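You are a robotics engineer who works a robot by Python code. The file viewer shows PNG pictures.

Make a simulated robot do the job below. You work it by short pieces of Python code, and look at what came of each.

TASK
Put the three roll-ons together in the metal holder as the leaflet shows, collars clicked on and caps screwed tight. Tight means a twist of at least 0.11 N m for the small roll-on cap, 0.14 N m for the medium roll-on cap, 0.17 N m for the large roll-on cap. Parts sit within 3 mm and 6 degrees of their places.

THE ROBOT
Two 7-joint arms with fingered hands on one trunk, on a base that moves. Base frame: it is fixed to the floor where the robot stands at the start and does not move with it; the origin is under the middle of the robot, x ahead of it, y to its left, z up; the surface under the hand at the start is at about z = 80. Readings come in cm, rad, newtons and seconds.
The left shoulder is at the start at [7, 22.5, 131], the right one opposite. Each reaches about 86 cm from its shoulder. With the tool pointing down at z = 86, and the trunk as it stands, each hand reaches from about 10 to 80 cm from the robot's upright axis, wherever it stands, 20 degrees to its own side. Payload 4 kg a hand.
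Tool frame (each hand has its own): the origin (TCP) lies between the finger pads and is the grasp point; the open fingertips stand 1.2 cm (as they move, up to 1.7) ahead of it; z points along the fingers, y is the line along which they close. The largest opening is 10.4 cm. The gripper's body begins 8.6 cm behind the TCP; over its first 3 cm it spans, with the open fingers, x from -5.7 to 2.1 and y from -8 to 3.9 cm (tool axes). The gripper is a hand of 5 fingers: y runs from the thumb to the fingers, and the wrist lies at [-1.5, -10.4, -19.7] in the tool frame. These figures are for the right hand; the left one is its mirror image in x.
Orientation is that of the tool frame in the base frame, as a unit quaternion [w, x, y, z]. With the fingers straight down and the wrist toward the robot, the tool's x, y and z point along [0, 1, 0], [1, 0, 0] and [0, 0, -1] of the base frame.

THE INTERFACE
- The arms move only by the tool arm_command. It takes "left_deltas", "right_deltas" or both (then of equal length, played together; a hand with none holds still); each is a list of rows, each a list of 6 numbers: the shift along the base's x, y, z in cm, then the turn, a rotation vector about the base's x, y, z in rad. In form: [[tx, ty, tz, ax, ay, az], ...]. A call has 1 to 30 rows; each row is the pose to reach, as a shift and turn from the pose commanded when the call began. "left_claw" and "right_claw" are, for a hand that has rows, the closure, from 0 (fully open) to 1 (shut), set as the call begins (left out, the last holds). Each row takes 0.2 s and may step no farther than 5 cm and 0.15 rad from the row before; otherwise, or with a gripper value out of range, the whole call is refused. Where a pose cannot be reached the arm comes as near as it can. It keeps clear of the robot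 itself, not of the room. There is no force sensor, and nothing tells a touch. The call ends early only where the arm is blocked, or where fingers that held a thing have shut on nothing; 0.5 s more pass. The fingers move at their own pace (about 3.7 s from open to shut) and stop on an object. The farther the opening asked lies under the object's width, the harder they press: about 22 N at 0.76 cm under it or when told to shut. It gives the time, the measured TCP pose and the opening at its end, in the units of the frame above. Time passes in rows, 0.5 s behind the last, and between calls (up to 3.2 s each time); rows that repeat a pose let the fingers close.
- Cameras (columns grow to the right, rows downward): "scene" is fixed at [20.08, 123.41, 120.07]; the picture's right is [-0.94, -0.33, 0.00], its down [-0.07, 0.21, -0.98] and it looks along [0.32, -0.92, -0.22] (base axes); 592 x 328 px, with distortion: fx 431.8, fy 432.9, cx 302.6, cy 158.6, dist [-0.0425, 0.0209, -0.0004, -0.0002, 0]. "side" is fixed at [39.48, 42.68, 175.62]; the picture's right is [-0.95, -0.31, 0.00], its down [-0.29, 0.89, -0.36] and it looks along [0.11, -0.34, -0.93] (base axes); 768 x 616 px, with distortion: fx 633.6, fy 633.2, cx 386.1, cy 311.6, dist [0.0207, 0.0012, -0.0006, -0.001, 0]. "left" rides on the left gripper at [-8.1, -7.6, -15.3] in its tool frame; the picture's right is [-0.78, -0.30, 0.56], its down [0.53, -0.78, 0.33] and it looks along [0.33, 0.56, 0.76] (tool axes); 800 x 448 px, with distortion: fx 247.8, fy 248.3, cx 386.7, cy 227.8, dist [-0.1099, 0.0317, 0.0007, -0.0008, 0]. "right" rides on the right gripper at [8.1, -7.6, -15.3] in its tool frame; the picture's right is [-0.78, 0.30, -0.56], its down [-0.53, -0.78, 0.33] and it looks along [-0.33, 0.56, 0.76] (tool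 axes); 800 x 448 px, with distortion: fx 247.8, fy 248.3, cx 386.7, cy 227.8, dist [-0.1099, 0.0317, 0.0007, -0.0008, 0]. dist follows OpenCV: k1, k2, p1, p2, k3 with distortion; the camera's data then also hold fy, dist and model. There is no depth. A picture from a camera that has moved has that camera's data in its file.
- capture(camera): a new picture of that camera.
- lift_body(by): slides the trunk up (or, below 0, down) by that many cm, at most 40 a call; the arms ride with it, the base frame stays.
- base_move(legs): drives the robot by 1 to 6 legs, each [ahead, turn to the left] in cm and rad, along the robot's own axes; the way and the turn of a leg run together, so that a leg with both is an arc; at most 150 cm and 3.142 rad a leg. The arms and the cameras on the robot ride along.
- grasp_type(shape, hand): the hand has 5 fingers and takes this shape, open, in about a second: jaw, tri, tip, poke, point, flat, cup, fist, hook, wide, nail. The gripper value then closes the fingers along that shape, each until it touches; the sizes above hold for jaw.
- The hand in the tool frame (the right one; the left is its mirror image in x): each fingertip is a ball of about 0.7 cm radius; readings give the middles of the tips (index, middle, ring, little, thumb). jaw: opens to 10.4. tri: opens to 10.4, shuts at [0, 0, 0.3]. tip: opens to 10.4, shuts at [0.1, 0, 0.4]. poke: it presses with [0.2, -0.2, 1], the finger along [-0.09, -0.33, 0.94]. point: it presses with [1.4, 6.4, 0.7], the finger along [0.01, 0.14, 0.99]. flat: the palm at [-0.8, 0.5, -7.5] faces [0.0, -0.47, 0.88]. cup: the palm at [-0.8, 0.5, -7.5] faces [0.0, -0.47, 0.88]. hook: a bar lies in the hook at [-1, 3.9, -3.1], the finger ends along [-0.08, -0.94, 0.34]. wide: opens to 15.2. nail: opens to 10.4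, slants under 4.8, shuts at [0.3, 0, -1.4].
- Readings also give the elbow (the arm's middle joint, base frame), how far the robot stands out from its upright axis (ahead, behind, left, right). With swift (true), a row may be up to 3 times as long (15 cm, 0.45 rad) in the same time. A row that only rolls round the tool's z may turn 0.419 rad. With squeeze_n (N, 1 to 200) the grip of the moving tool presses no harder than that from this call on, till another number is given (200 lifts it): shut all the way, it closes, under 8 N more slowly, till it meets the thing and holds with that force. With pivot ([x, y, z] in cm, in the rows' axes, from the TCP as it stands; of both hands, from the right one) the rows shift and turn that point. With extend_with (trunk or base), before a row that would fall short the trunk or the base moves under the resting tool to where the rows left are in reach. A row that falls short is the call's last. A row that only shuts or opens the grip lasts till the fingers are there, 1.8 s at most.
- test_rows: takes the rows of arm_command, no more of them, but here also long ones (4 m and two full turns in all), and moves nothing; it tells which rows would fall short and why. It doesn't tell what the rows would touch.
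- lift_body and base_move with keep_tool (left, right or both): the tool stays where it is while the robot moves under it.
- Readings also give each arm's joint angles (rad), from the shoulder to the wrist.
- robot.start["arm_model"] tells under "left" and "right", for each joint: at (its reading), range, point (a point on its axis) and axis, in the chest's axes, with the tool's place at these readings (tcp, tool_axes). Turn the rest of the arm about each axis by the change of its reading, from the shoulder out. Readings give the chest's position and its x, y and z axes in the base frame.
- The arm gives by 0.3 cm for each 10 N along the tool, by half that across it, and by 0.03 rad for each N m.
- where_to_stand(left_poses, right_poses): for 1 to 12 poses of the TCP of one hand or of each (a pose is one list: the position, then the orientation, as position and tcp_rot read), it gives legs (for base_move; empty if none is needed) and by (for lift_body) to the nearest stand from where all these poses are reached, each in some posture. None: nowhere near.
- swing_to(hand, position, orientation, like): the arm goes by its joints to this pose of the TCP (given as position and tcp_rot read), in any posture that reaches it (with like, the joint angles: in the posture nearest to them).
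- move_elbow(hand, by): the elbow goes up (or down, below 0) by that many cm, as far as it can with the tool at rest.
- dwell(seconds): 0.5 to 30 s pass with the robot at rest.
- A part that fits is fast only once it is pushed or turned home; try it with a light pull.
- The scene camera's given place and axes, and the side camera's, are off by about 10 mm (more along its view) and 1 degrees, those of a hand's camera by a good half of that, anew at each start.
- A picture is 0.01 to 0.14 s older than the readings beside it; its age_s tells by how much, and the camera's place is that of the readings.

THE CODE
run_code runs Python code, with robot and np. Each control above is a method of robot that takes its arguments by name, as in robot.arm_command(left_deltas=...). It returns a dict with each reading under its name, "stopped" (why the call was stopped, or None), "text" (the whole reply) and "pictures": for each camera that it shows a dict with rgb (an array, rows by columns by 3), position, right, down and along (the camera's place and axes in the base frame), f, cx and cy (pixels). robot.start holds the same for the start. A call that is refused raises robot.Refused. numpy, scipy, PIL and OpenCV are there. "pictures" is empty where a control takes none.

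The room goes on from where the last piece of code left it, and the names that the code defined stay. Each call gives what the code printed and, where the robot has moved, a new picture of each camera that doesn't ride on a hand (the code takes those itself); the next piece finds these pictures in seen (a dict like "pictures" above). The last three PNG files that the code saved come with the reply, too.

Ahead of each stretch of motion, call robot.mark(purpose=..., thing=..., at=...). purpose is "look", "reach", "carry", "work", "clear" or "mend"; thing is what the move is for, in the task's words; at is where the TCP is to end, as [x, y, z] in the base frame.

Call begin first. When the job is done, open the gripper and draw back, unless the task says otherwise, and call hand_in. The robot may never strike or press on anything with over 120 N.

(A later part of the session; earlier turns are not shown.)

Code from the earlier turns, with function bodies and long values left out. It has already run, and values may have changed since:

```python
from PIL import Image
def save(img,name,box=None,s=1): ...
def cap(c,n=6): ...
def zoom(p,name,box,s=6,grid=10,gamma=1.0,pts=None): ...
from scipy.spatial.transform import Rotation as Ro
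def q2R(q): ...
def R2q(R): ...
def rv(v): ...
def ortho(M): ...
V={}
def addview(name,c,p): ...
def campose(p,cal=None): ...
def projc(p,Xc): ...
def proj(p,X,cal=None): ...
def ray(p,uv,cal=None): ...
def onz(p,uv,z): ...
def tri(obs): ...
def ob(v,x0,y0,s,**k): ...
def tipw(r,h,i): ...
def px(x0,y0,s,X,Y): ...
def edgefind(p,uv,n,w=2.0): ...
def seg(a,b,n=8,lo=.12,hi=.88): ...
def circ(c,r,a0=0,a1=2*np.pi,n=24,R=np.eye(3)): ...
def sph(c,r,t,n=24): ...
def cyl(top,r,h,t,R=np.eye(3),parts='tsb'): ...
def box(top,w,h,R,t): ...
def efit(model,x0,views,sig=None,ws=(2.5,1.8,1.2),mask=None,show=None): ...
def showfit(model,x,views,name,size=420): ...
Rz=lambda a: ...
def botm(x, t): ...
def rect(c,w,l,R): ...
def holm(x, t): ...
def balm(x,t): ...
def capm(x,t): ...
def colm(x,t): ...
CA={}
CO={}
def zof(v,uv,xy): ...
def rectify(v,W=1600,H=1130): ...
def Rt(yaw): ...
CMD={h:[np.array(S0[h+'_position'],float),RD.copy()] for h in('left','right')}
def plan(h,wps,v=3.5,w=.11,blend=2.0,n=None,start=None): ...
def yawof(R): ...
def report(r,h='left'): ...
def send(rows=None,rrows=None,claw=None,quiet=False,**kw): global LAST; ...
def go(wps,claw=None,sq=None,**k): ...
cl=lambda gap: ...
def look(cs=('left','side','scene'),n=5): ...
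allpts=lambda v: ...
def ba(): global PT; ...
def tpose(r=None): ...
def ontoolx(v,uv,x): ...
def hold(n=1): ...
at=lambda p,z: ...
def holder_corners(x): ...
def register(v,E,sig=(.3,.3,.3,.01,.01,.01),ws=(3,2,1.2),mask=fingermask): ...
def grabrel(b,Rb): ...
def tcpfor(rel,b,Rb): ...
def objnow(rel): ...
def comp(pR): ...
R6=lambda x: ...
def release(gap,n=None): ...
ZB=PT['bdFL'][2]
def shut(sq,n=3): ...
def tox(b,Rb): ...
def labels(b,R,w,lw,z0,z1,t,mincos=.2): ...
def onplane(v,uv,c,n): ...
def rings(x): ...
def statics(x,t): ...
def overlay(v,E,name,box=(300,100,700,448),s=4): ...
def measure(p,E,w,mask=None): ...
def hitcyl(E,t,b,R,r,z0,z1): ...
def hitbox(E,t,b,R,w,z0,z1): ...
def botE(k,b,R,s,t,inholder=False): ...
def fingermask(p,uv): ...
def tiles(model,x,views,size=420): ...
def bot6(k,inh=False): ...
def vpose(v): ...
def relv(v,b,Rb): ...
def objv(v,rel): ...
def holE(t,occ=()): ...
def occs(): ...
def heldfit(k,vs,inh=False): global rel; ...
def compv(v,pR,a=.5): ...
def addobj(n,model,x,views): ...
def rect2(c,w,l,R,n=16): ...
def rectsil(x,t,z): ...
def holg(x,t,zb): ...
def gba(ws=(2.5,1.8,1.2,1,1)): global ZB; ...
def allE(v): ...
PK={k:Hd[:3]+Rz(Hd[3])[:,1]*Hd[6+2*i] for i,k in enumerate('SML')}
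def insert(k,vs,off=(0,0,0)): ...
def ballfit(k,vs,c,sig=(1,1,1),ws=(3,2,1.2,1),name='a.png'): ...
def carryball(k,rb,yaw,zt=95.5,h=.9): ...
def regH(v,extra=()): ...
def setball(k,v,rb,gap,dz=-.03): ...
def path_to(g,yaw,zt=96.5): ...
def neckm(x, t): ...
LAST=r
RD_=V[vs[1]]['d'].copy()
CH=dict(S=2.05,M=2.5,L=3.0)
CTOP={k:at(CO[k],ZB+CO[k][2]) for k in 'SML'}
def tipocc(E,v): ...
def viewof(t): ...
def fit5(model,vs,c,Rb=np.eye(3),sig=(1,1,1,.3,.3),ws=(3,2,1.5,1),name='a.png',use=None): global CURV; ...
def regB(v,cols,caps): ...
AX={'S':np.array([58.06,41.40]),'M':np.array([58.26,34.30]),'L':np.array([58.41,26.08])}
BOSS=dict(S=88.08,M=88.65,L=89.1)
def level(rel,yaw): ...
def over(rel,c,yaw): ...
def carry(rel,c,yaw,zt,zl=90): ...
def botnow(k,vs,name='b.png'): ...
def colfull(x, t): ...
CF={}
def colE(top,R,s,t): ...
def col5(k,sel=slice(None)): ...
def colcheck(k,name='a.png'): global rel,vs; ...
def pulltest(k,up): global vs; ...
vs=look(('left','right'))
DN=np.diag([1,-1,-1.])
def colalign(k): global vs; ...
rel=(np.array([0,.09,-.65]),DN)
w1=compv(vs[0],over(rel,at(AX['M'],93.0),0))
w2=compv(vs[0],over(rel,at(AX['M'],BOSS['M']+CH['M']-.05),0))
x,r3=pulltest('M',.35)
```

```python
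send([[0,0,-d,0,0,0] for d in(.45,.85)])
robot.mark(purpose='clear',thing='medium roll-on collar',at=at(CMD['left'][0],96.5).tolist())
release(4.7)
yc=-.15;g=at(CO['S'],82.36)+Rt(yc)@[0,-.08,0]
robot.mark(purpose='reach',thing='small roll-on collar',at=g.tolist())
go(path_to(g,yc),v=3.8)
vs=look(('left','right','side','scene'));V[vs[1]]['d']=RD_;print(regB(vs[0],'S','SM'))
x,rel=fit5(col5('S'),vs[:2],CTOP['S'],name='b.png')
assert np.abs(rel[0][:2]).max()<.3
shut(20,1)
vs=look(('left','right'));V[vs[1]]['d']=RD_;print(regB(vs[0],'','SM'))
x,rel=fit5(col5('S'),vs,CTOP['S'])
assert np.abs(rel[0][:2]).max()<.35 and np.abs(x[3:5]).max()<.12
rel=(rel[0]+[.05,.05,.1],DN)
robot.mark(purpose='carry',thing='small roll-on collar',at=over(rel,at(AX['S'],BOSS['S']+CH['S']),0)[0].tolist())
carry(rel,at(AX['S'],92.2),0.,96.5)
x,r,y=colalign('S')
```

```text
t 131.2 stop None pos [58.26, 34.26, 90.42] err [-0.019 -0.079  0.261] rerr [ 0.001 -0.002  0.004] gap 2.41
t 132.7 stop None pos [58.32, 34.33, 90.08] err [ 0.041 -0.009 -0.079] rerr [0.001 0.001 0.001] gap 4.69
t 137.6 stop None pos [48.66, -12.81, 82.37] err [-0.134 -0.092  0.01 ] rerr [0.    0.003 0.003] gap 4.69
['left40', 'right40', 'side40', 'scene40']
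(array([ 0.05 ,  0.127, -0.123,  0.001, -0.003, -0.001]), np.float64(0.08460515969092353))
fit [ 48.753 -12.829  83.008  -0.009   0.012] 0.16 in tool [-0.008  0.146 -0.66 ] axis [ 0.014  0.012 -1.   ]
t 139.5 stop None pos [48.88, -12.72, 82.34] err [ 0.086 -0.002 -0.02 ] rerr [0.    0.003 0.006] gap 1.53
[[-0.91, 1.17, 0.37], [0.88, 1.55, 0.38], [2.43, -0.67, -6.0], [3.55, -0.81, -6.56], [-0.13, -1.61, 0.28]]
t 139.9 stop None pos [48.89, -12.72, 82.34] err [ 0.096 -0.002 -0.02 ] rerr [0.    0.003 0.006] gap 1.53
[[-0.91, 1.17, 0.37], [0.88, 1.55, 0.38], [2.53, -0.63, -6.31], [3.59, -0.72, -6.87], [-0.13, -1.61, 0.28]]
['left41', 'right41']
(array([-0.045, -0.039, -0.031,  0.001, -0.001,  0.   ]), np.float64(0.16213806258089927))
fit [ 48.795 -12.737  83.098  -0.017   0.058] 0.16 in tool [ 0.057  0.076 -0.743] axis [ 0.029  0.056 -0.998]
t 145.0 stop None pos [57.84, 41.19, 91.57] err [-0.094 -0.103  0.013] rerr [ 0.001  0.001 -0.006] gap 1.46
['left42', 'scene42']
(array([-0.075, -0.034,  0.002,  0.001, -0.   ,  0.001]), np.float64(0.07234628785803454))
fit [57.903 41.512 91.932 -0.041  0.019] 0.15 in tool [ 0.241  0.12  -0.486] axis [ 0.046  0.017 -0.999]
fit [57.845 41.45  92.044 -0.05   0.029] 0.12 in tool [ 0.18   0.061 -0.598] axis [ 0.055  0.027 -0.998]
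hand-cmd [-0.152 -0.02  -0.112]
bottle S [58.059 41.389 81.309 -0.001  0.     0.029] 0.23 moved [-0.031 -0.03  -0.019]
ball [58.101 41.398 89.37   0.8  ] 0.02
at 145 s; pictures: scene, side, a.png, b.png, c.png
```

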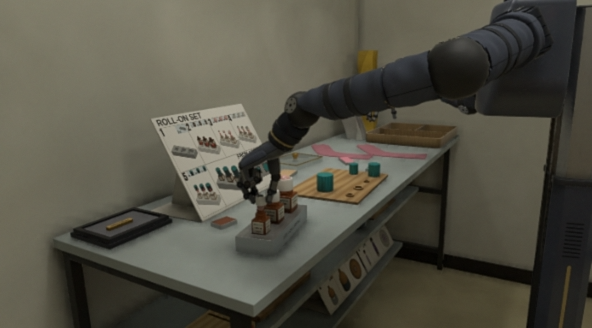

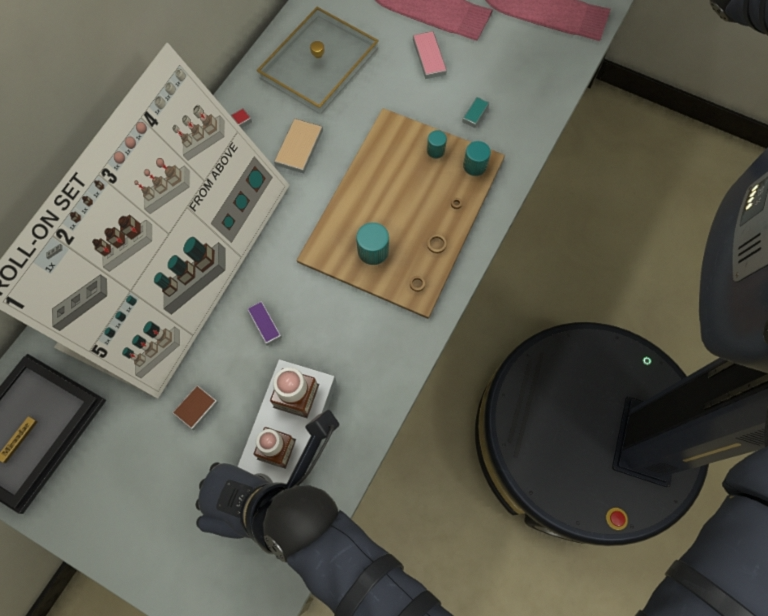

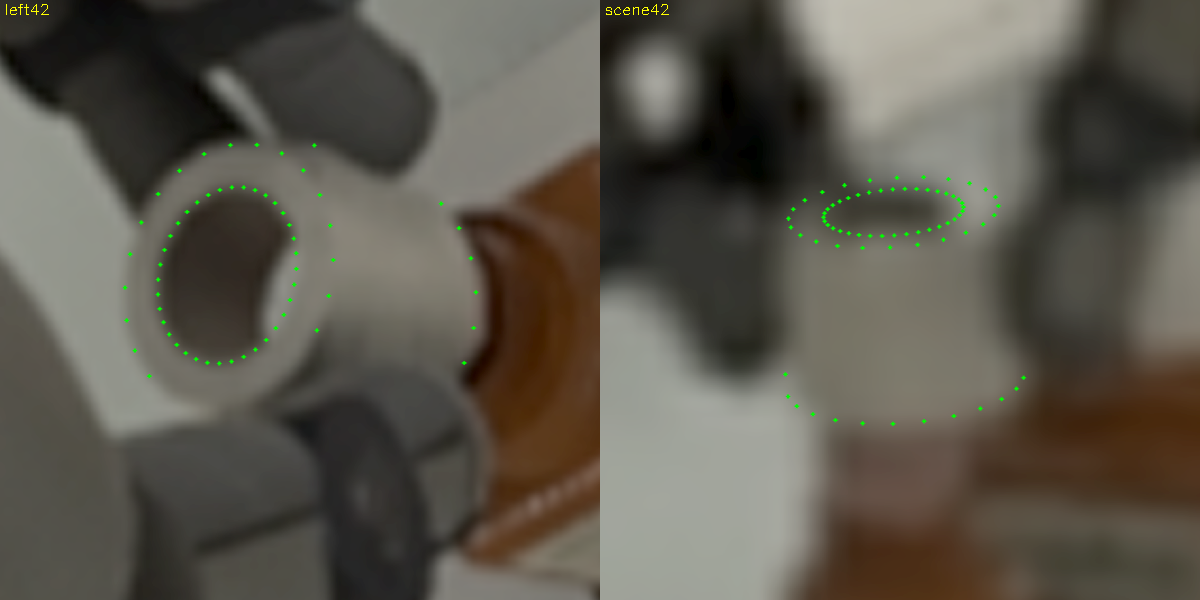

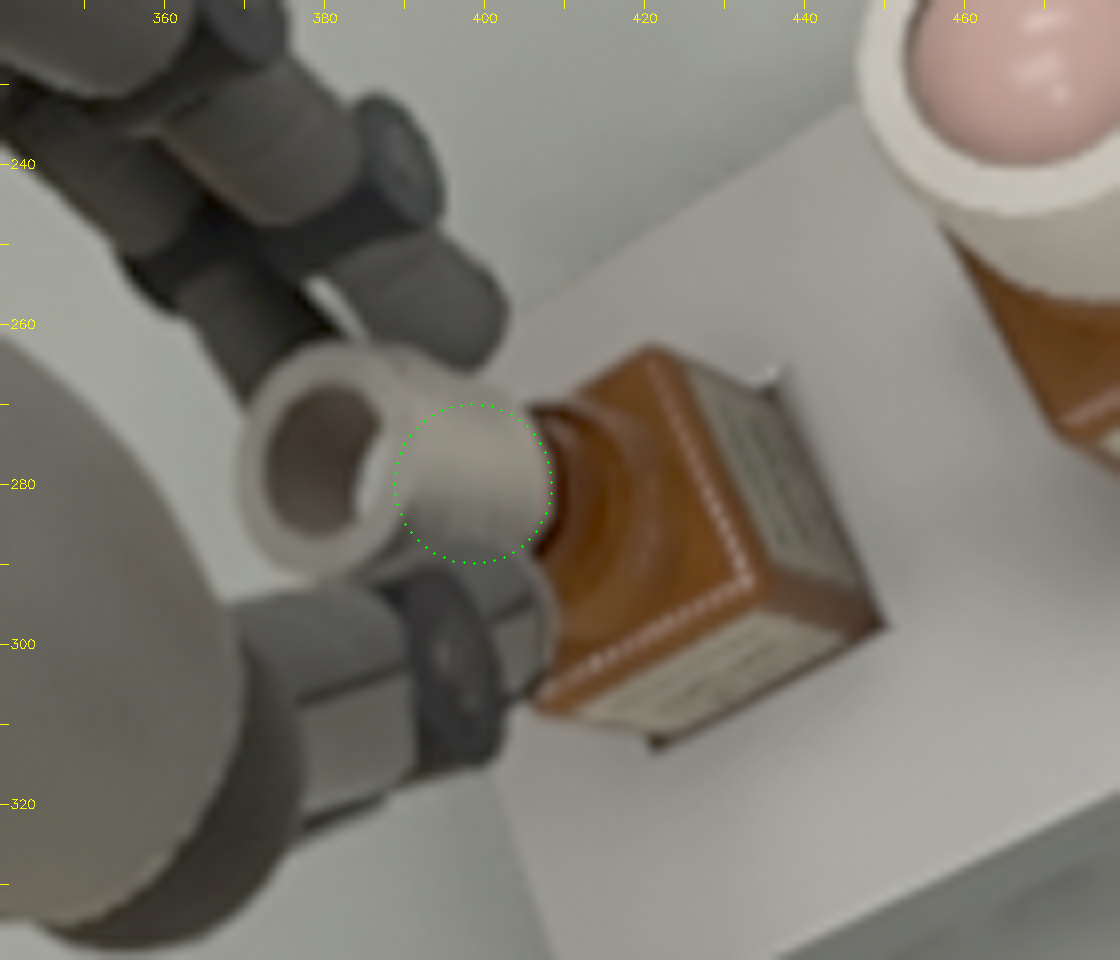

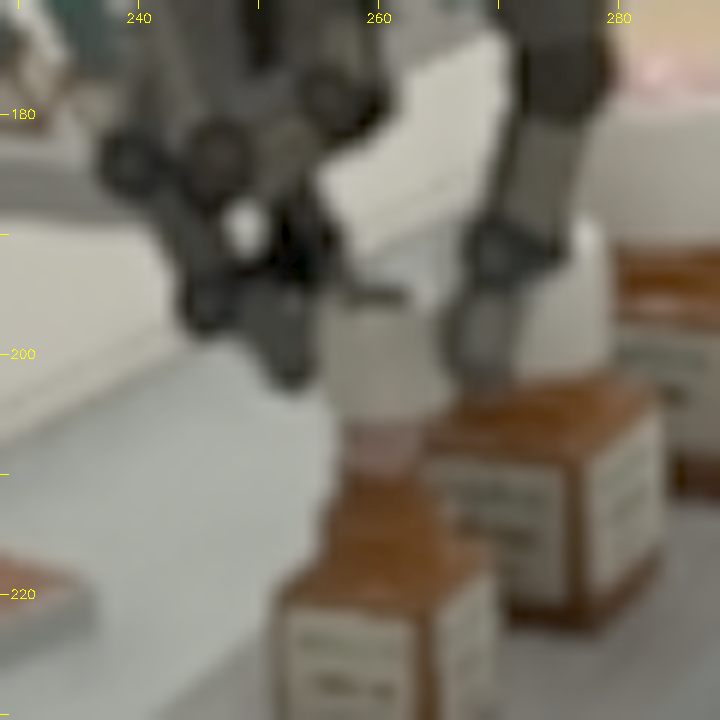

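```python
def axisR(a):
    a=np.array(a,float);a/=np.linalg.norm(a);return rv(np.cross([0,0,-1],a))@DN
AX['S']=np.array([58.08,41.41]);rel=(np.array([.235,.12,-.5]),axisR([.035,.012,-1]))
w1=compv(vs[0],over(rel,at(AX['S'],91.65),0),.6);w2=compv(vs[0],over(rel,at(AX['S'],BOSS['S']+CH['S']-.05),0),.6)
go([(*w1,.25),(*w2,.4)],blend=1)
x,r2=colcheck('S')
```

```text
t 146.7 stop None pos [58.13, 41.32, 89.5] err [0.073 0.116 0.069] rerr [-0.003  0.     0.001] gap 1.47
['left43', 'scene43']
fit [58.059 41.365 90.057  0.005  0.008] 0.11 in tool [ 0.206  0.101 -0.598] axis [ 0.028  0.021 -0.999]
off axis [-0.021 -0.045] foot over boss 0.133721716775284 hand-cmd [-0.091 -0.026  0.02 ]
[[-0.78, 1.21, 0.41], [0.84, 1.45, 0.36], [2.48, -0.49, -6.46], [3.72, -0.64, -7.18], [0.0, -1.58, 0.28]]
bottle S [58.061 41.406 81.309 -0.001  0.     0.027] 0.25 moved [-0.029 -0.013 -0.021]
at 147 s; pictures: scene, side, a.png, b.png, c.png
```

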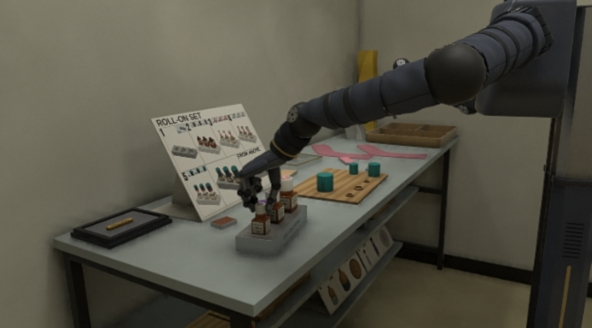

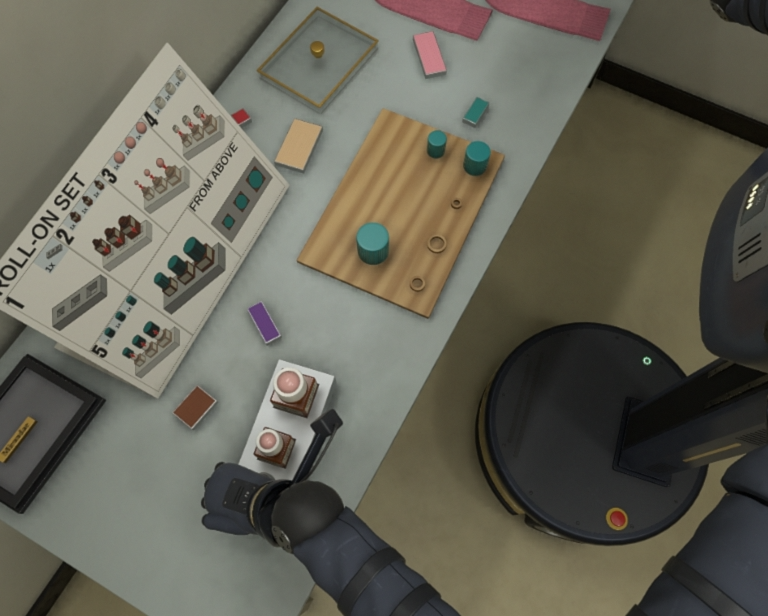

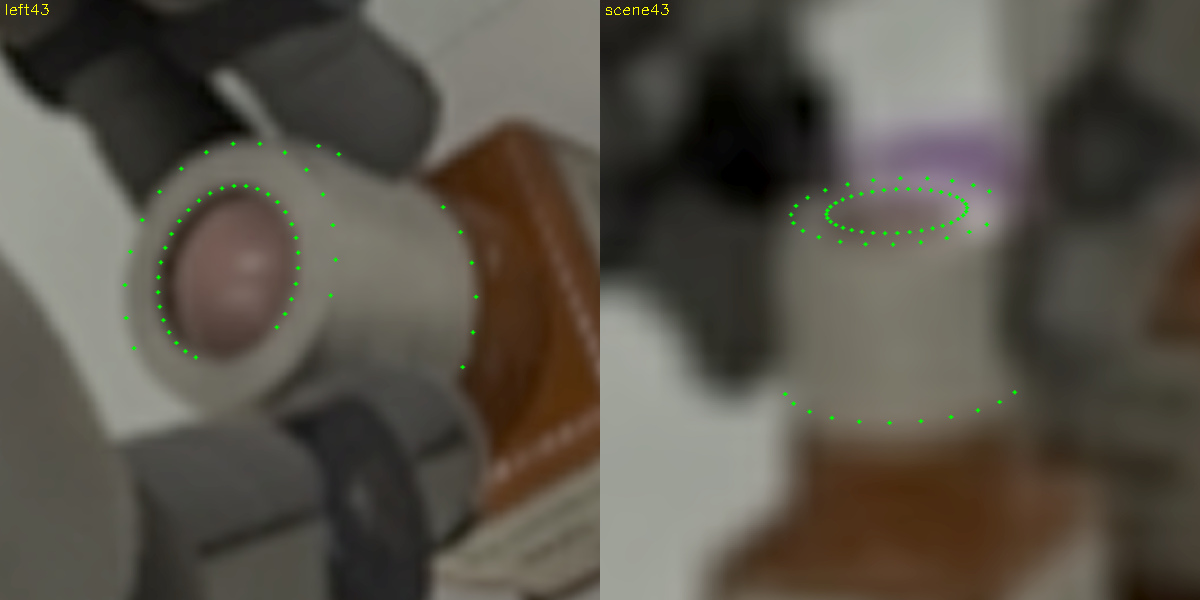

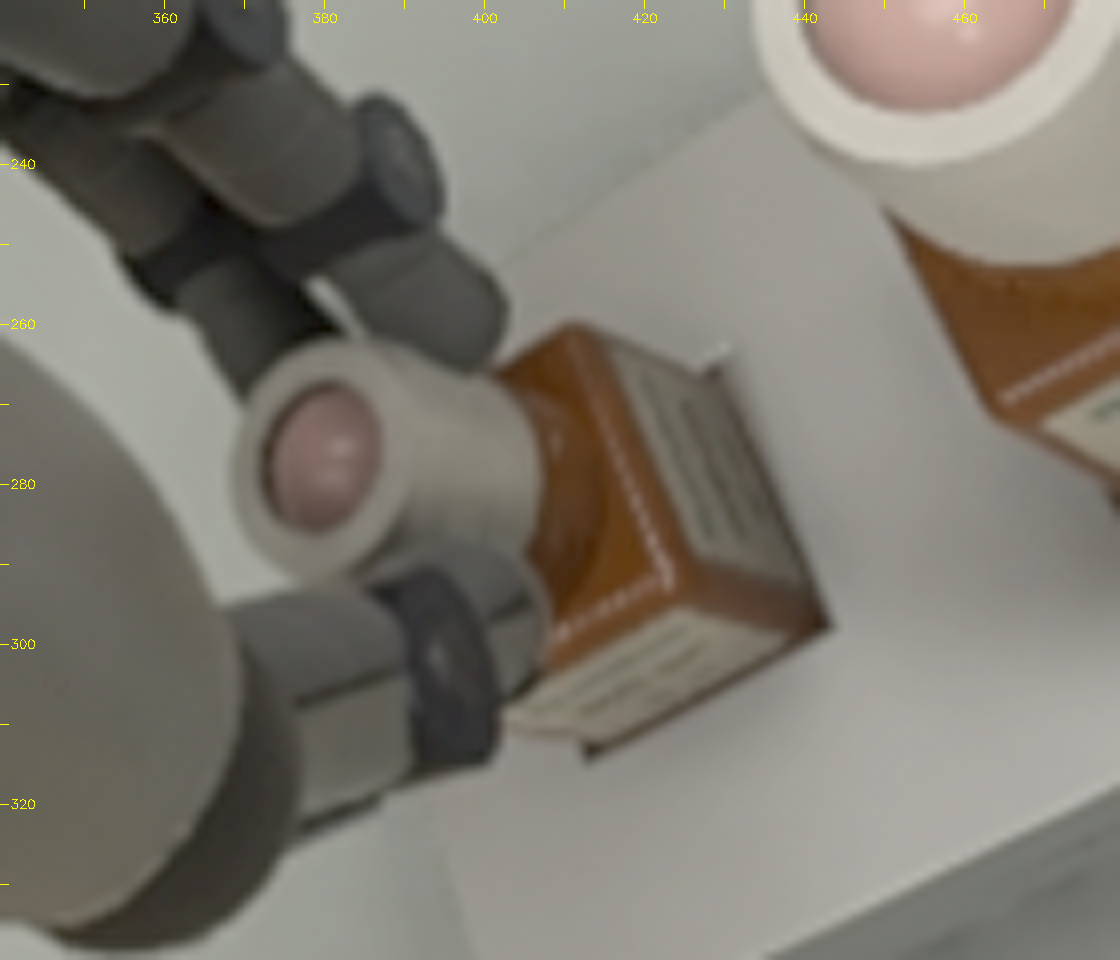

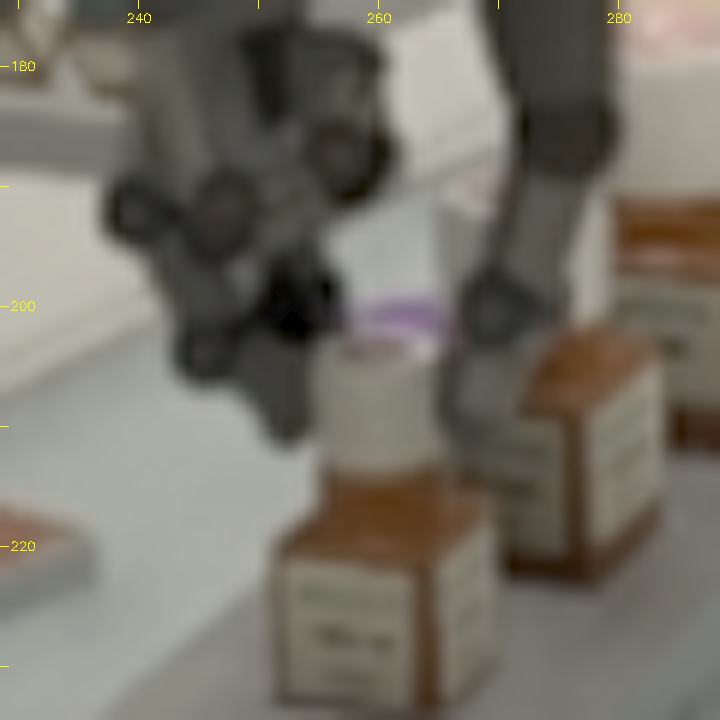

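```python
robot.mark(purpose='work',thing='small roll-on collar',at=(CMD['left'][0]-[0,0,.2]).tolist())
send([[0,0,-d,0,0,0] for d in(.2,.45,.7,.9,1.0)])
x,r2=colcheck('S')
x,r3=pulltest('S',1.65)
```

```text
t 147.8 stop None pos [58.15, 41.21, 89.24] err [0.093 0.006 0.809] rerr [-0.004 -0.01   0.004] gap 1.48
['left44', 'scene44']
fit [58.058 41.354 90.018 -0.003  0.003] 0.1 in tool [ 0.242  0.037 -0.805] axis [ 0.035  0.025 -0.999]
off axis [-0.022 -0.056] foot over boss 0.0943708588182659 hand-cmd [-0.017 -0.066  0.774]
[[-0.74, 1.12, 0.22], [0.79, 1.52, 0.32], [2.48, -0.49, -6.46], [3.72, -0.64, -7.18], [0.0, -1.58, 0.28]]
bottle S [58.062 41.397 81.309 -0.001  0.     0.029] 0.25 moved [-0.028 -0.021 -0.018]
t 148.7 stop None pos [58.11, 41.2, 89.97] err [ 0.053 -0.004 -0.111] rerr [-0.001 -0.001  0.004] gap 1.48
['left45', 'scene45']
fit [58.004 41.334 90.626  0.005 -0.012] 0.12 in tool [ 0.207  0.067 -0.643] axis [ 0.029  0.    -1.   ]
collar up 0.702692277820347 bottle (err,up) [(0.21, np.float64(0.671524489903959)), (0.19, np.float64(0.6711152277042913))]
at 149 s; pictures: scene, side, a.png, b.png, c.png
```

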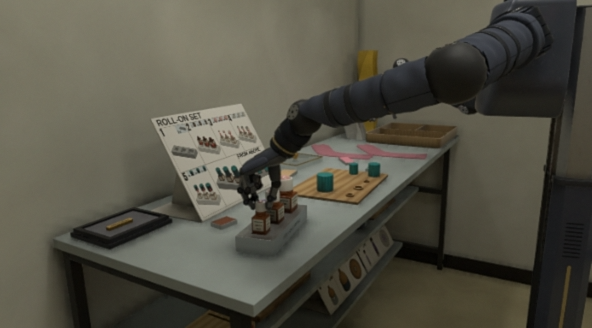

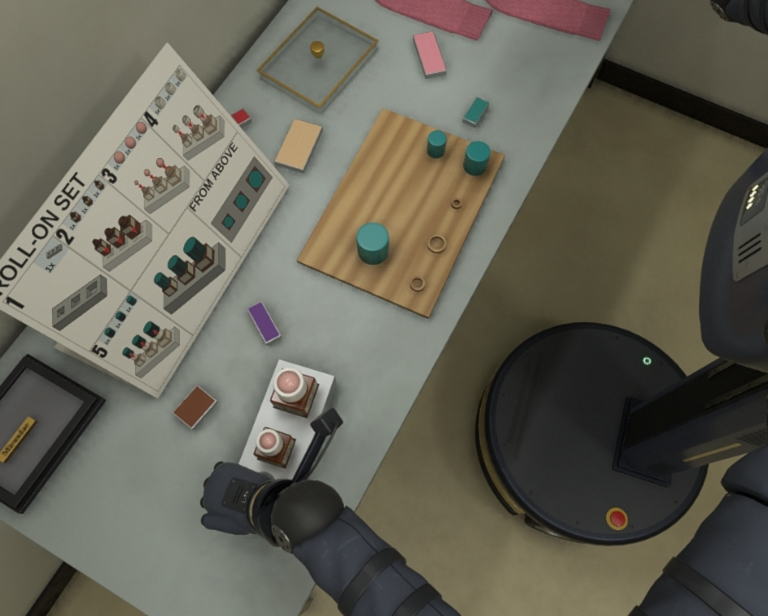

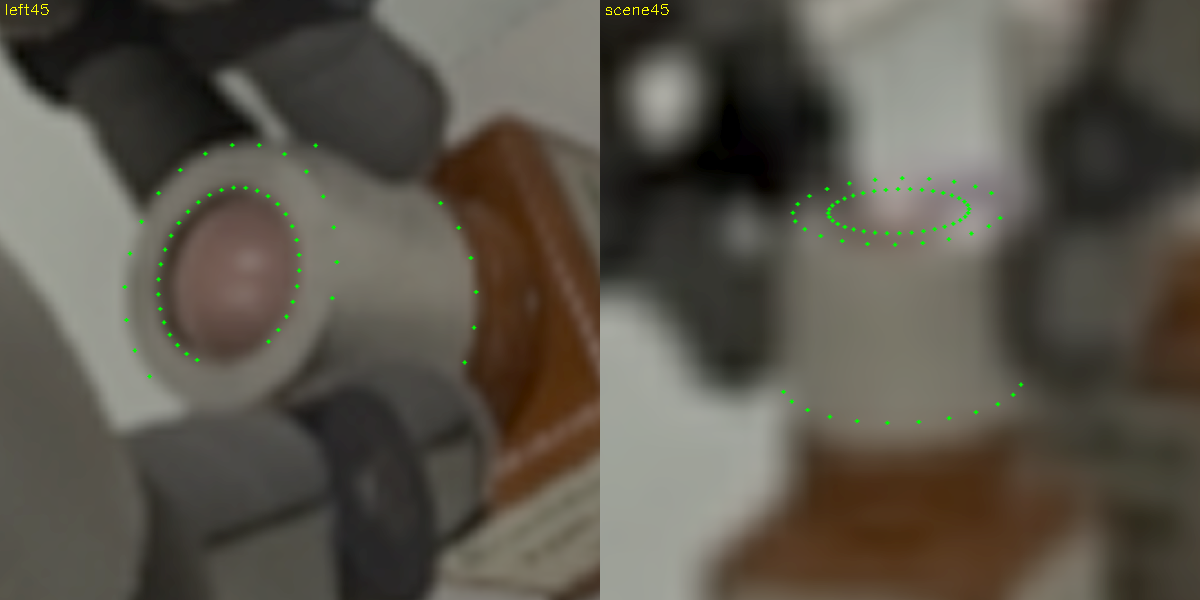

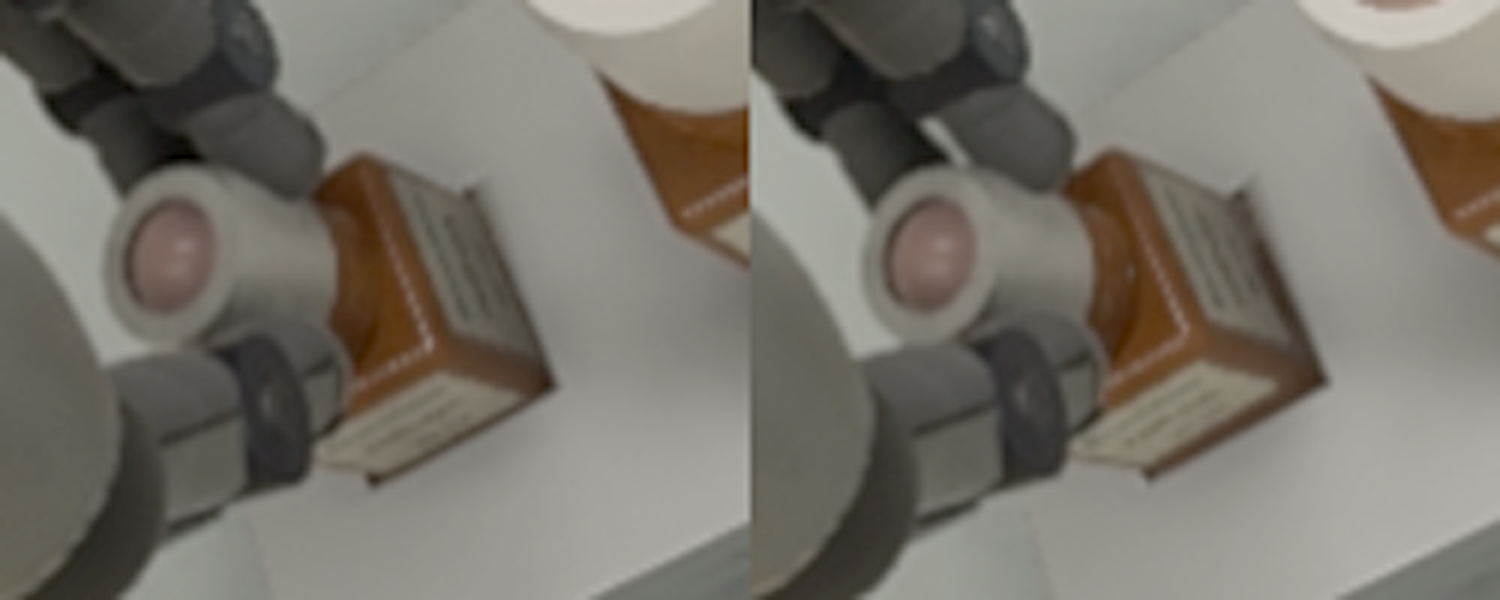

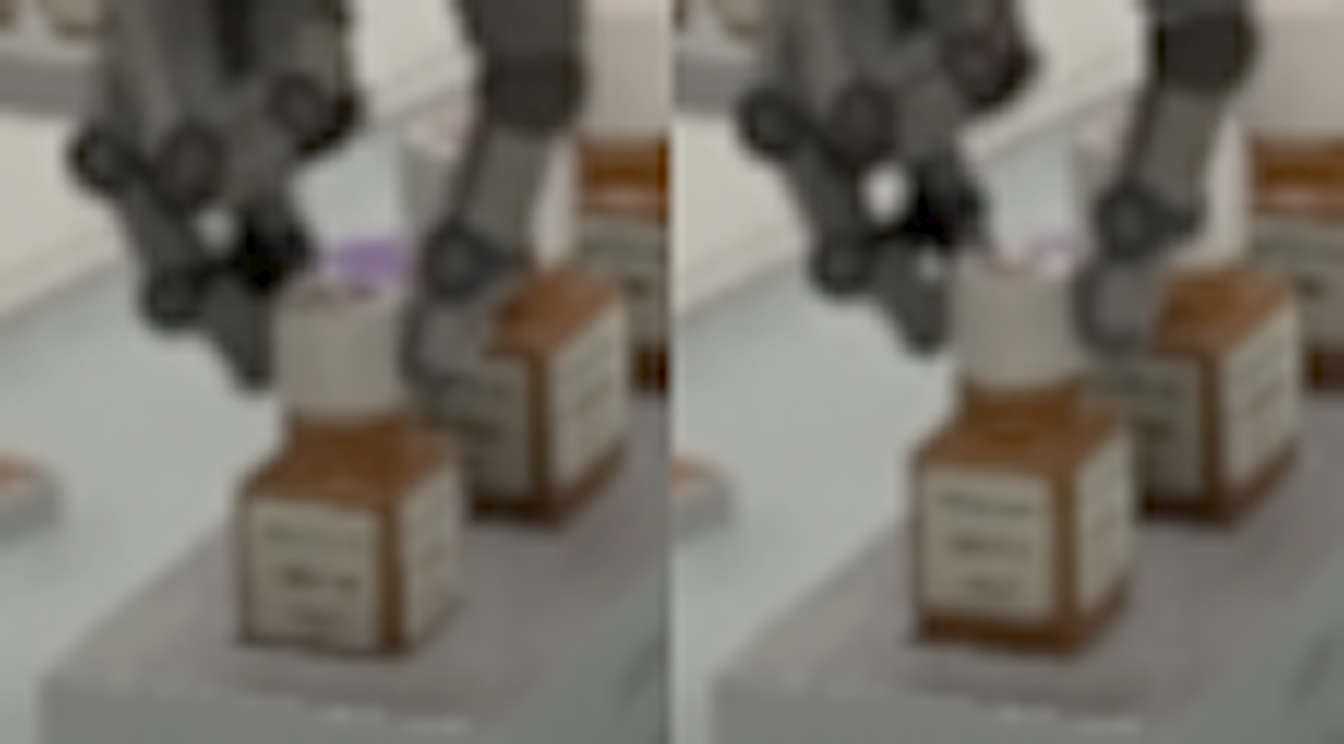

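```python
send([[0,0.03,-d,0,0,0] for d in(.45,.85)])
robot.mark(purpose='clear',thing='small roll-on collar',at=at(CMD['left'][0],96).tolist())
release(4.9)
KT={k:at(CA[k],ZB+CA[k][2]) for k in 'SML'}
yc=-.6;g=KT['S']+Rt(yc)@[0,-.05,.95]
robot.mark(purpose='reach',thing='small roll-on cap',at=g.tolist())
go(path_to(g,yc,96),v=3.8)
def cap5(k):
    def m(x,t):
        E=cyl(x[:3],CA[k][3],CA[k][2],t,rv([x[3],x[4],0]));return np.c_[E,tipocc(E,viewof(t))]
    return m
vs=look(('left','right','side','scene'));V[vs[1]]['d']=RD_;print(regB(vs[0],'','SM'));vopen=vs
x,rel=fit5(cap5('S'),vs[:2],KT['S'],name='a.png');print(KT['S'],relv(vs[0],KT['S'],DN)[0])
zoom(V[vs[0]],'b.png',(340,220,480,340),8,gamma=.6)
ims=[]
for k,vv in dict(S=[],M=['left42','left43'],L=['left42','left43','left35','left36']).items():
    vv=vv+vs[2:];m=lambda x,t:colE(x,np.eye(3),CF[k][3:],t)
    y,e=efit(m,at(AX[k],BOSS[k]+CH[k]),vv,mask=fingermask,ws=(2,1.5,1));print(k,y,e,y[:2]-PK[k][:2]);ims.append(tiles(m,y,vv[-2:],300))
Image.fromarray(np.hstack(ims)).save('c.png')
```

```text
t 149.5 stop None pos [58.11, 41.23, 89.42] err [ 0.053 -0.004  0.189] rerr [-0.004 -0.001  0.001] gap 1.53
t 151.2 stop None pos [58.18, 41.13, 89.24] err [ 0.123 -0.104  0.009] rerr [-0.003  0.     0.001] gap 4.9
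t 157.1 stop None pos [51.48, -23.44, 83.65] err [ 0.036  0.118 -0.036] rerr [ 0.001 -0.002  0.003] gap 4.9
['left46', 'right46', 'side46', 'scene46']
(array([-0.006, -0.055, -0.042, -0.001, -0.008, -0.003]), np.float64(0.31129821824629006))
fit [ 51.377 -23.608  84.813   0.003  -0.004] 0.26 in tool [-0.098 -0.004 -1.143] axis [ 0.003  0.003 -1.   ]
[ 51.485 -23.586  84.636] [-0.021  0.072 -0.964]
S [58.082 41.436 89.961] 0.22 [-0.029 -0.022]
M [58.222 34.283 90.987] 0.21 [-0.027 -0.006]
L [58.365 26.11  91.831] 0.25 [-0.042  0.041]
at 157 s; pictures: scene, side, a.png, b.png, c.png
```

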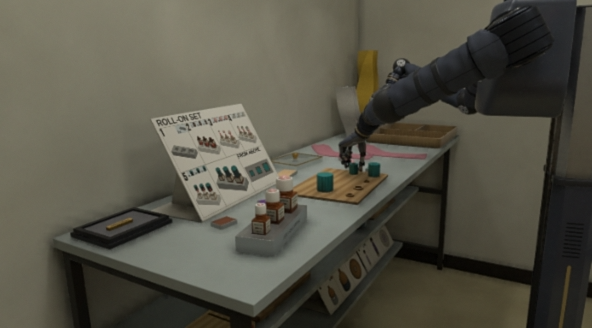

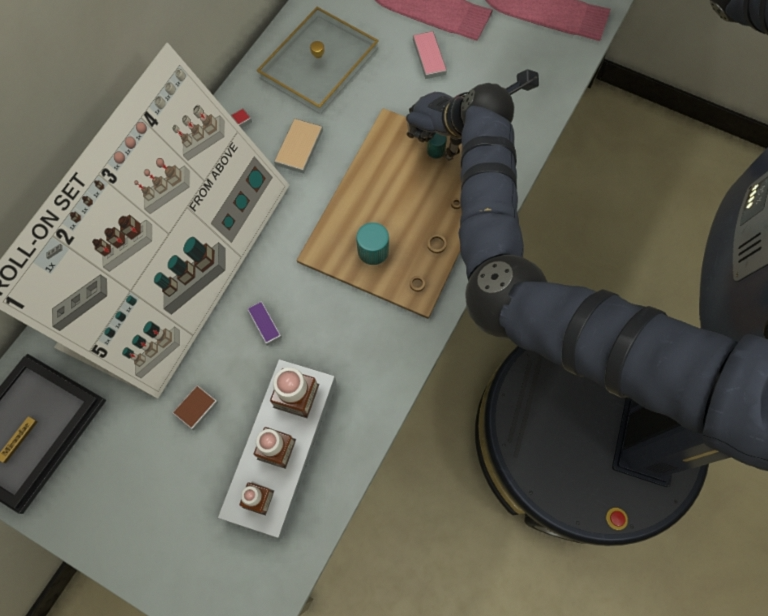

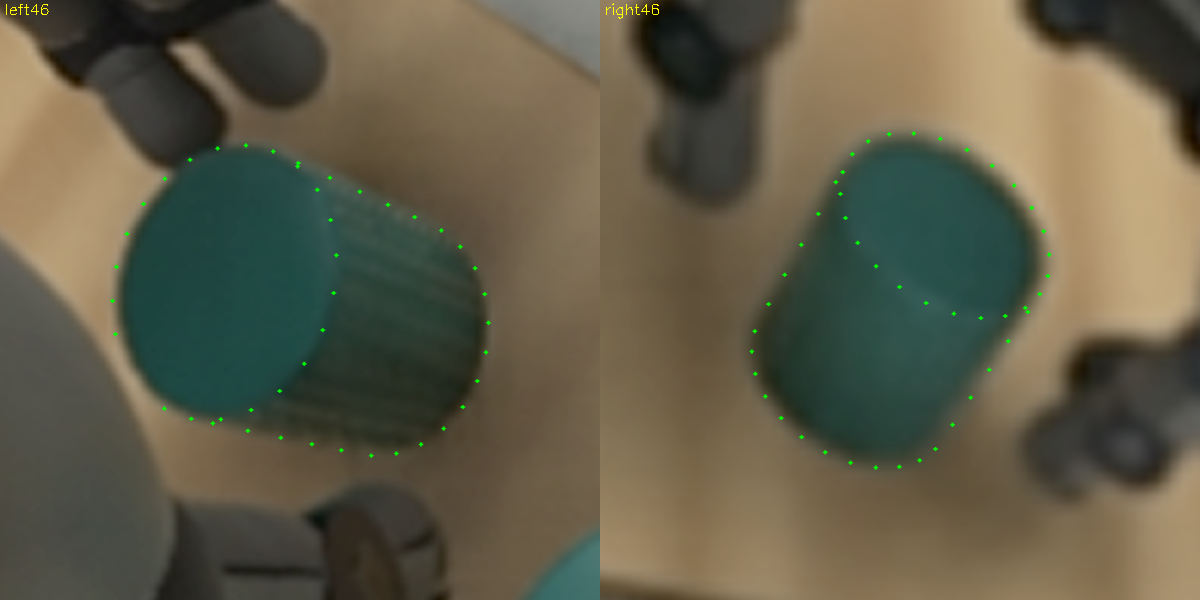

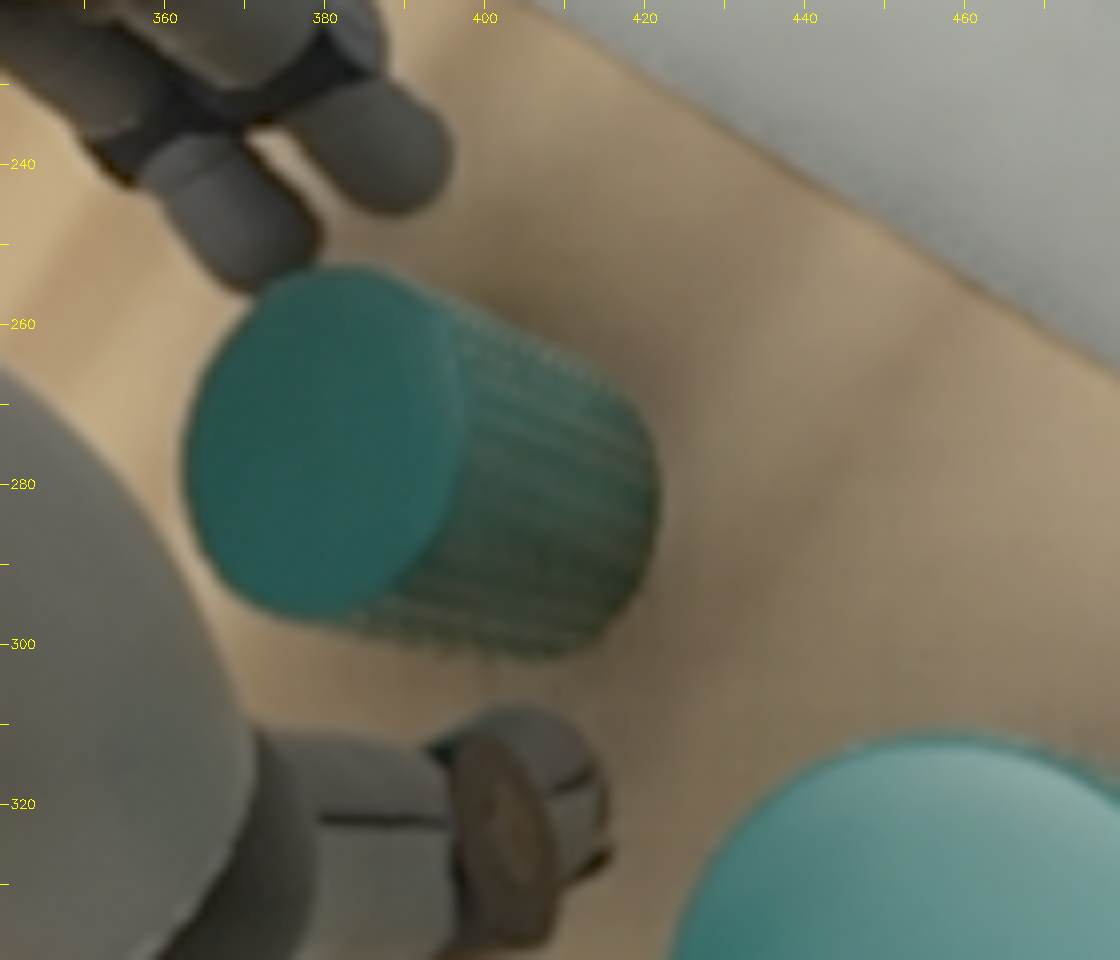

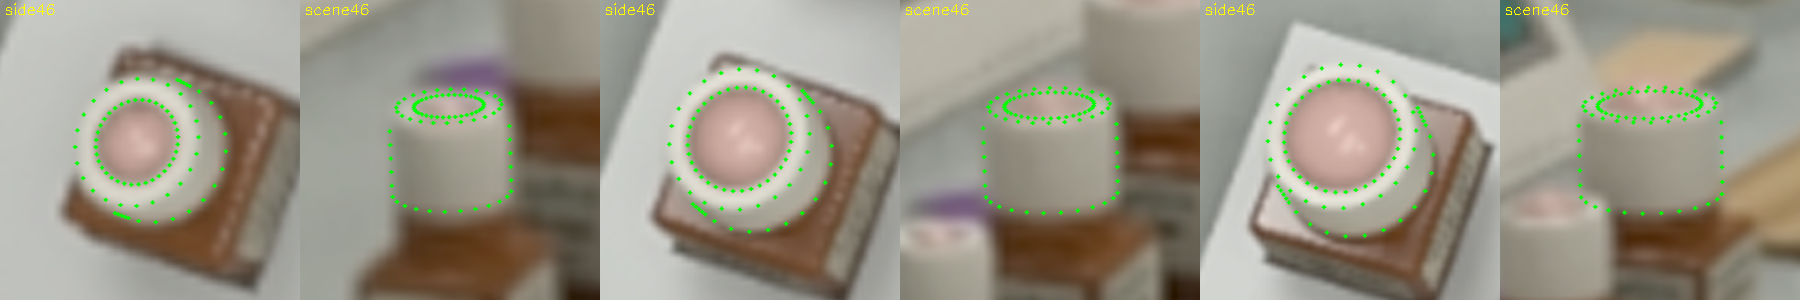

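```python
AX={'S':np.array([58.08,41.43]),'M':np.array([58.24,34.29]),'L':np.array([58.37,26.10])}
KS={}
def calcap(k,v):
    global CURV
    CURV=[v]
    def m(x,t):
        E=cyl(at(x,KT[k][2]),x[2],x[3],t);return np.c_[E,tipocc(E,v)]
    y,e=efit(m,[*KT[k][:2],CA[k][3],CA[k][2]],[v],mask=fingermask,ws=(2.5,1.5,1));KS[k]=y[2:];print('calcap',y,e,relv(v,at(y,KT[k][2]),DN)[0])
def cap5(k):
    def m(x,t):
        E=cyl(x[:3],KS[k][0],KS[k][1],t,rv([x[3],x[4],0]));return np.c_[E,tipocc(E,viewof(t))]
    return m
calcap('S',vs[0])
shut(12,2)
vs=look(('left','right'));V[vs[1]]['d']=RD_;V[vs[0]]['d']=V[vopen[0]]['d']
x,rel=fit5(cap5('S'),vs,KT['S'],use=vs[:1])
def capwps(rel,c,yaw,zt,zl=90):
    p=CMD['left'][0];y0=yawof(CMD['left'][1]);p1,R1=over(rel,c,yaw);f=(12-p[1])/(p1[1]-p[1])
    return [(at(p,zl),y0,2.4),([(p[0]+p1[0])/2,12,zt],y0+f*(yaw-.3-y0)),(at(p1,zt),yaw-.3),(p1,R1,1.5)]
for Y in(2.3,2.0,1.7):
    rows=plan('left',capwps((rel[0],DN),at(AX['S'],94.3),Y,98.5),v=3.8,w=.13);print(Y,len(rows),robot.test_rows(left_deltas=rows.tolist()[:30])['text'].split('\n')[0][:250])
    R0=CMD['left'][1];ex=[[*(rows[-1,:3]-[0,0,3.3]),*Ro.from_matrix(Rt(a)@R0.T).as_rotvec()] for a in np.linspace(Y,-2.2,16)]
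    print(np.linspace(Y,-2.2,16).round(2),len(rows[2::3]),robot.test_rows(left_deltas=rows[2::3].tolist()+ex)['text'].split('\n')[0][:250])
```

```text
calcap [ 51.501 -23.589   1.595   3.669] 0.23 [-0.015  0.087 -0.964]
t 159.0 stop None pos [51.4, -23.52, 83.68] err [-0.044  0.038 -0.006] rerr [ 0.001 -0.002  0.003] gap 2.33
[[-0.89, 1.75, 0.37], [0.72, 1.95, 0.38], [2.52, -0.65, -5.93], [3.58, -0.84, -6.61], [0.02, -2.2, 0.31]]
t 159.9 stop None pos [51.41, -23.52, 83.65] err [-0.034  0.038 -0.036] rerr [ 0.001 -0.002  0.003] gap 2.54
[[-0.75, 1.83, 0.39], [0.89, 1.8, 0.34], [2.52, -0.57, -6.53], [3.73, -0.57, -7.03], [0.02, -2.2, 0.31]]
['left47', 'right47']
fit [ 51.415 -23.61   84.711   0.01    0.012] 0.23 in tool [-0.092  0.047 -1.019] axis [ 0.006  0.02  -1.   ]
2.3 28 every row is in reach
[ 2.3  2.   1.7  1.4  1.1  0.8  0.5  0.2 -0.1 -0.4 -0.7 -1.  -1.3 -1.6 -1.9 -2.2] 9 left hand would fall short: row 25 (row 25: joint 4 at its end (1 is at the shoulder); short by 0.2 cm and 0.314 rad; the last pose is in reach with the trunk moved by -10.0 cm; with extend_with the robot looks for a place from which the rows are in 
2.0 26 every row is in reach
[ 2.    1.72  1.44  1.16  0.88  0.6   0.32  0.04 -0.24 -0.52 -0.8  -1.08 -1.36 -1.64 -1.92 -2.2 ] 8 left hand would fall short: row 24 (row 24: the arm is stretched; short by 0.2 cm and 0.297 rad; the last pose is in reach with the trunk moved by -10.0 cm; with extend_with the robot looks for a place from which the rows are in reach)
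1.7 26 every row is in reach
[ 1.7   1.44  1.18  0.92  0.66  0.4   0.14 -0.12 -0.38 -0.64 -0.9  -1.16 -1.42 -1.68 -1.94 -2.2 ] 8 left hand would fall short: row 23, 24 (row 23: the arm is stretched; short by 0.1 cm and 0.052 rad; the last pose is in reach with the trunk moved by -10.0 cm; with extend_with the robot looks for a place from which the rows are in reach)
at 160 s; pictures: scene, side, a.png
```

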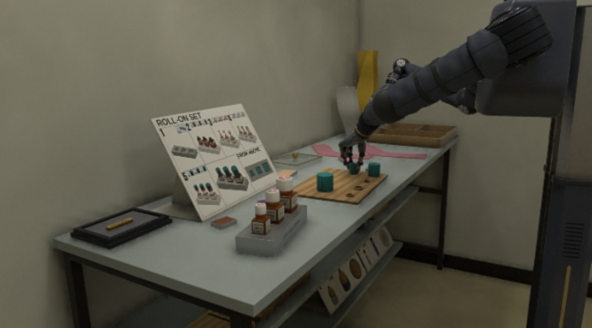

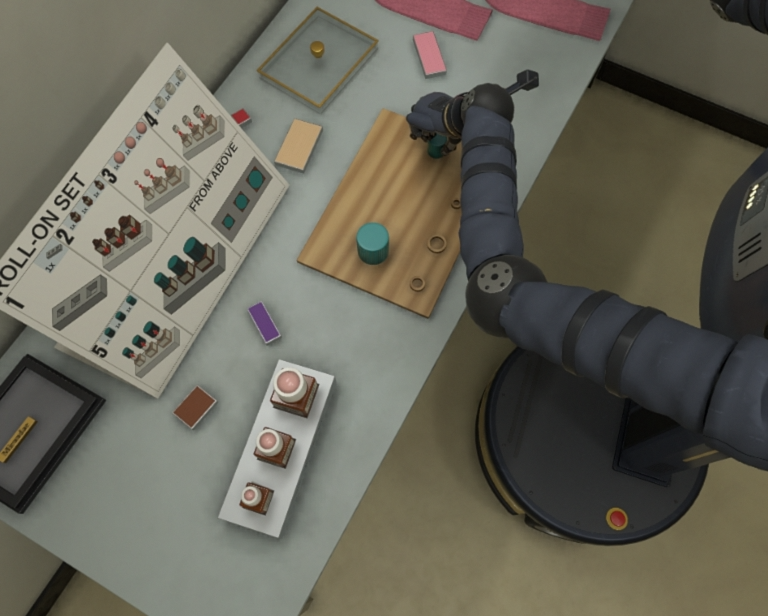

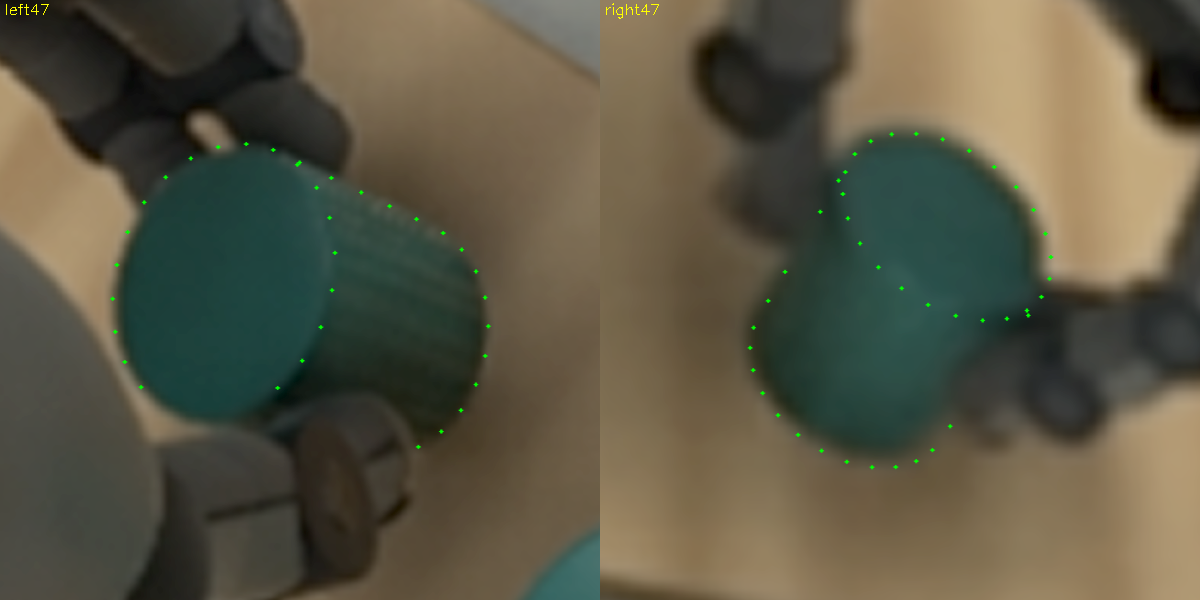

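```python
rel=(np.array([-.06,.07,-.97]),DN);Y=2.2
robot.mark(purpose='carry',thing='small roll-on cap',at=over(rel,at(AX['S'],91),Y)[0].tolist())
go(capwps(rel,at(AX['S'],94.3),Y,98.5),v=3.8,w=.13)
print(LAST['text'])
def capcheck(k,name='a.png'):
    global vs
    vs=look(('left','scene','side'));print('reg',regH(vs[0]));x,r=fit5(cap5(k),vs,*objv(vs[0],rel),use=vs[:1],ws=(2.5,1.5,1),name=name)
    print('off axis',x[:2]-AX[k],'hand-cmd',vpose(vs[0])[0]-CMD['left'][0]);print(LAST['left_fingertips']);y=botnow(k,vs[:1])
    t=campose(V[vs[0]])[0];E=np.vstack([holE(t,occs()),bot6(k,True)(y,t)[:-24]]);overlay(vs[0],E[E[:,6]>.5],'b.png',(320,160,560,400),5)
    return x,r,y
x,r,y=capcheck('S')
```

```text
t 165.8 stop None pos [58.05, 41.24, 93.19] err [-0.023 -0.098 -0.14 ] rerr [-0.    -0.     0.001] gap 2.55
time: 165.8
left_position: [58.05, 41.24, 93.19]
left_tcp_rot: [0.0, -0.31, 0.951, 0.0]
left_finger_gap: 2.55
left_shape: tri
left_fingertips: [[-0.99, 1.65, 0.44], [0.89, 1.8, 0.34], [2.54, -0.45, -6.49], [3.67, -0.47, -6.99], [0.02, -2.2, 0.31]]
left_joint angles: [1.408, 0.648, -1.674, 1.005, 1.22, -1.876, 2.552]
left_elbow: [34.14, 41.07, 120.39]
right_position: [45.03, -48.87, 97.88]
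right_tcp_rot: [0.0, 0.328, 0.945, 0.0]
right_finger_gap: 10.36
right_shape: jaw
right_fingertips: [[0.54, 5.81, 0.33], [-1.1, 5.94, 0.42], [-2.77, 5.85, -0.07], [-4.28, 5.73, -1.91], [0.01, -5.86, 0.2]]
right_joint angles: [0.209, 0.867, 0.384, 1.532, 1.365, -1.74, -1.014]
right_elbow: [13.26, -48.1, 105.11]
left joints allow a turn about the tool's z of: [2.443, -0.698]
trunk travel left (down, up): [-74.5, 19.5]
robot x, y, heading: [0.66, 0.02, -0.001]
stands out: [68.9, 27.0, 47.4, 63.8]
chest position: [0.04, 0.04, 124.94]
chest axes: [[1.0, 0.0, -0.0002], [0.0, 1.0, 0.0001], [0.0002, -0.0001, 1.0]]
['left48', 'scene48', 'side48']
reg (array([ 0.01 ,  0.226, -0.007, -0.001,  0.001,  0.002]), np.float64(0.0749743208161679))
fit [57.967 41.109 94.114 -0.015 -0.021] 0.24 in tool [ 0.     0.076 -0.928] axis [ 0.014  0.023 -1.   ]
off axis [-0.113 -0.321] hand-cmd [-0.064 -0.294 -0.143]
[[-0.99, 1.65, 0.44], [0.89, 1.8, 0.34], [2.54, -0.45, -6.49], [3.67, -0.47, -6.99], [0.02, -2.2, 0.31]]
bottle S [58.149 41.481 81.309 -0.001  0.     0.035] 0.34 moved [ 0.059  0.062 -0.013]
at 166 s; pictures: scene, side, a.png, b.png
```

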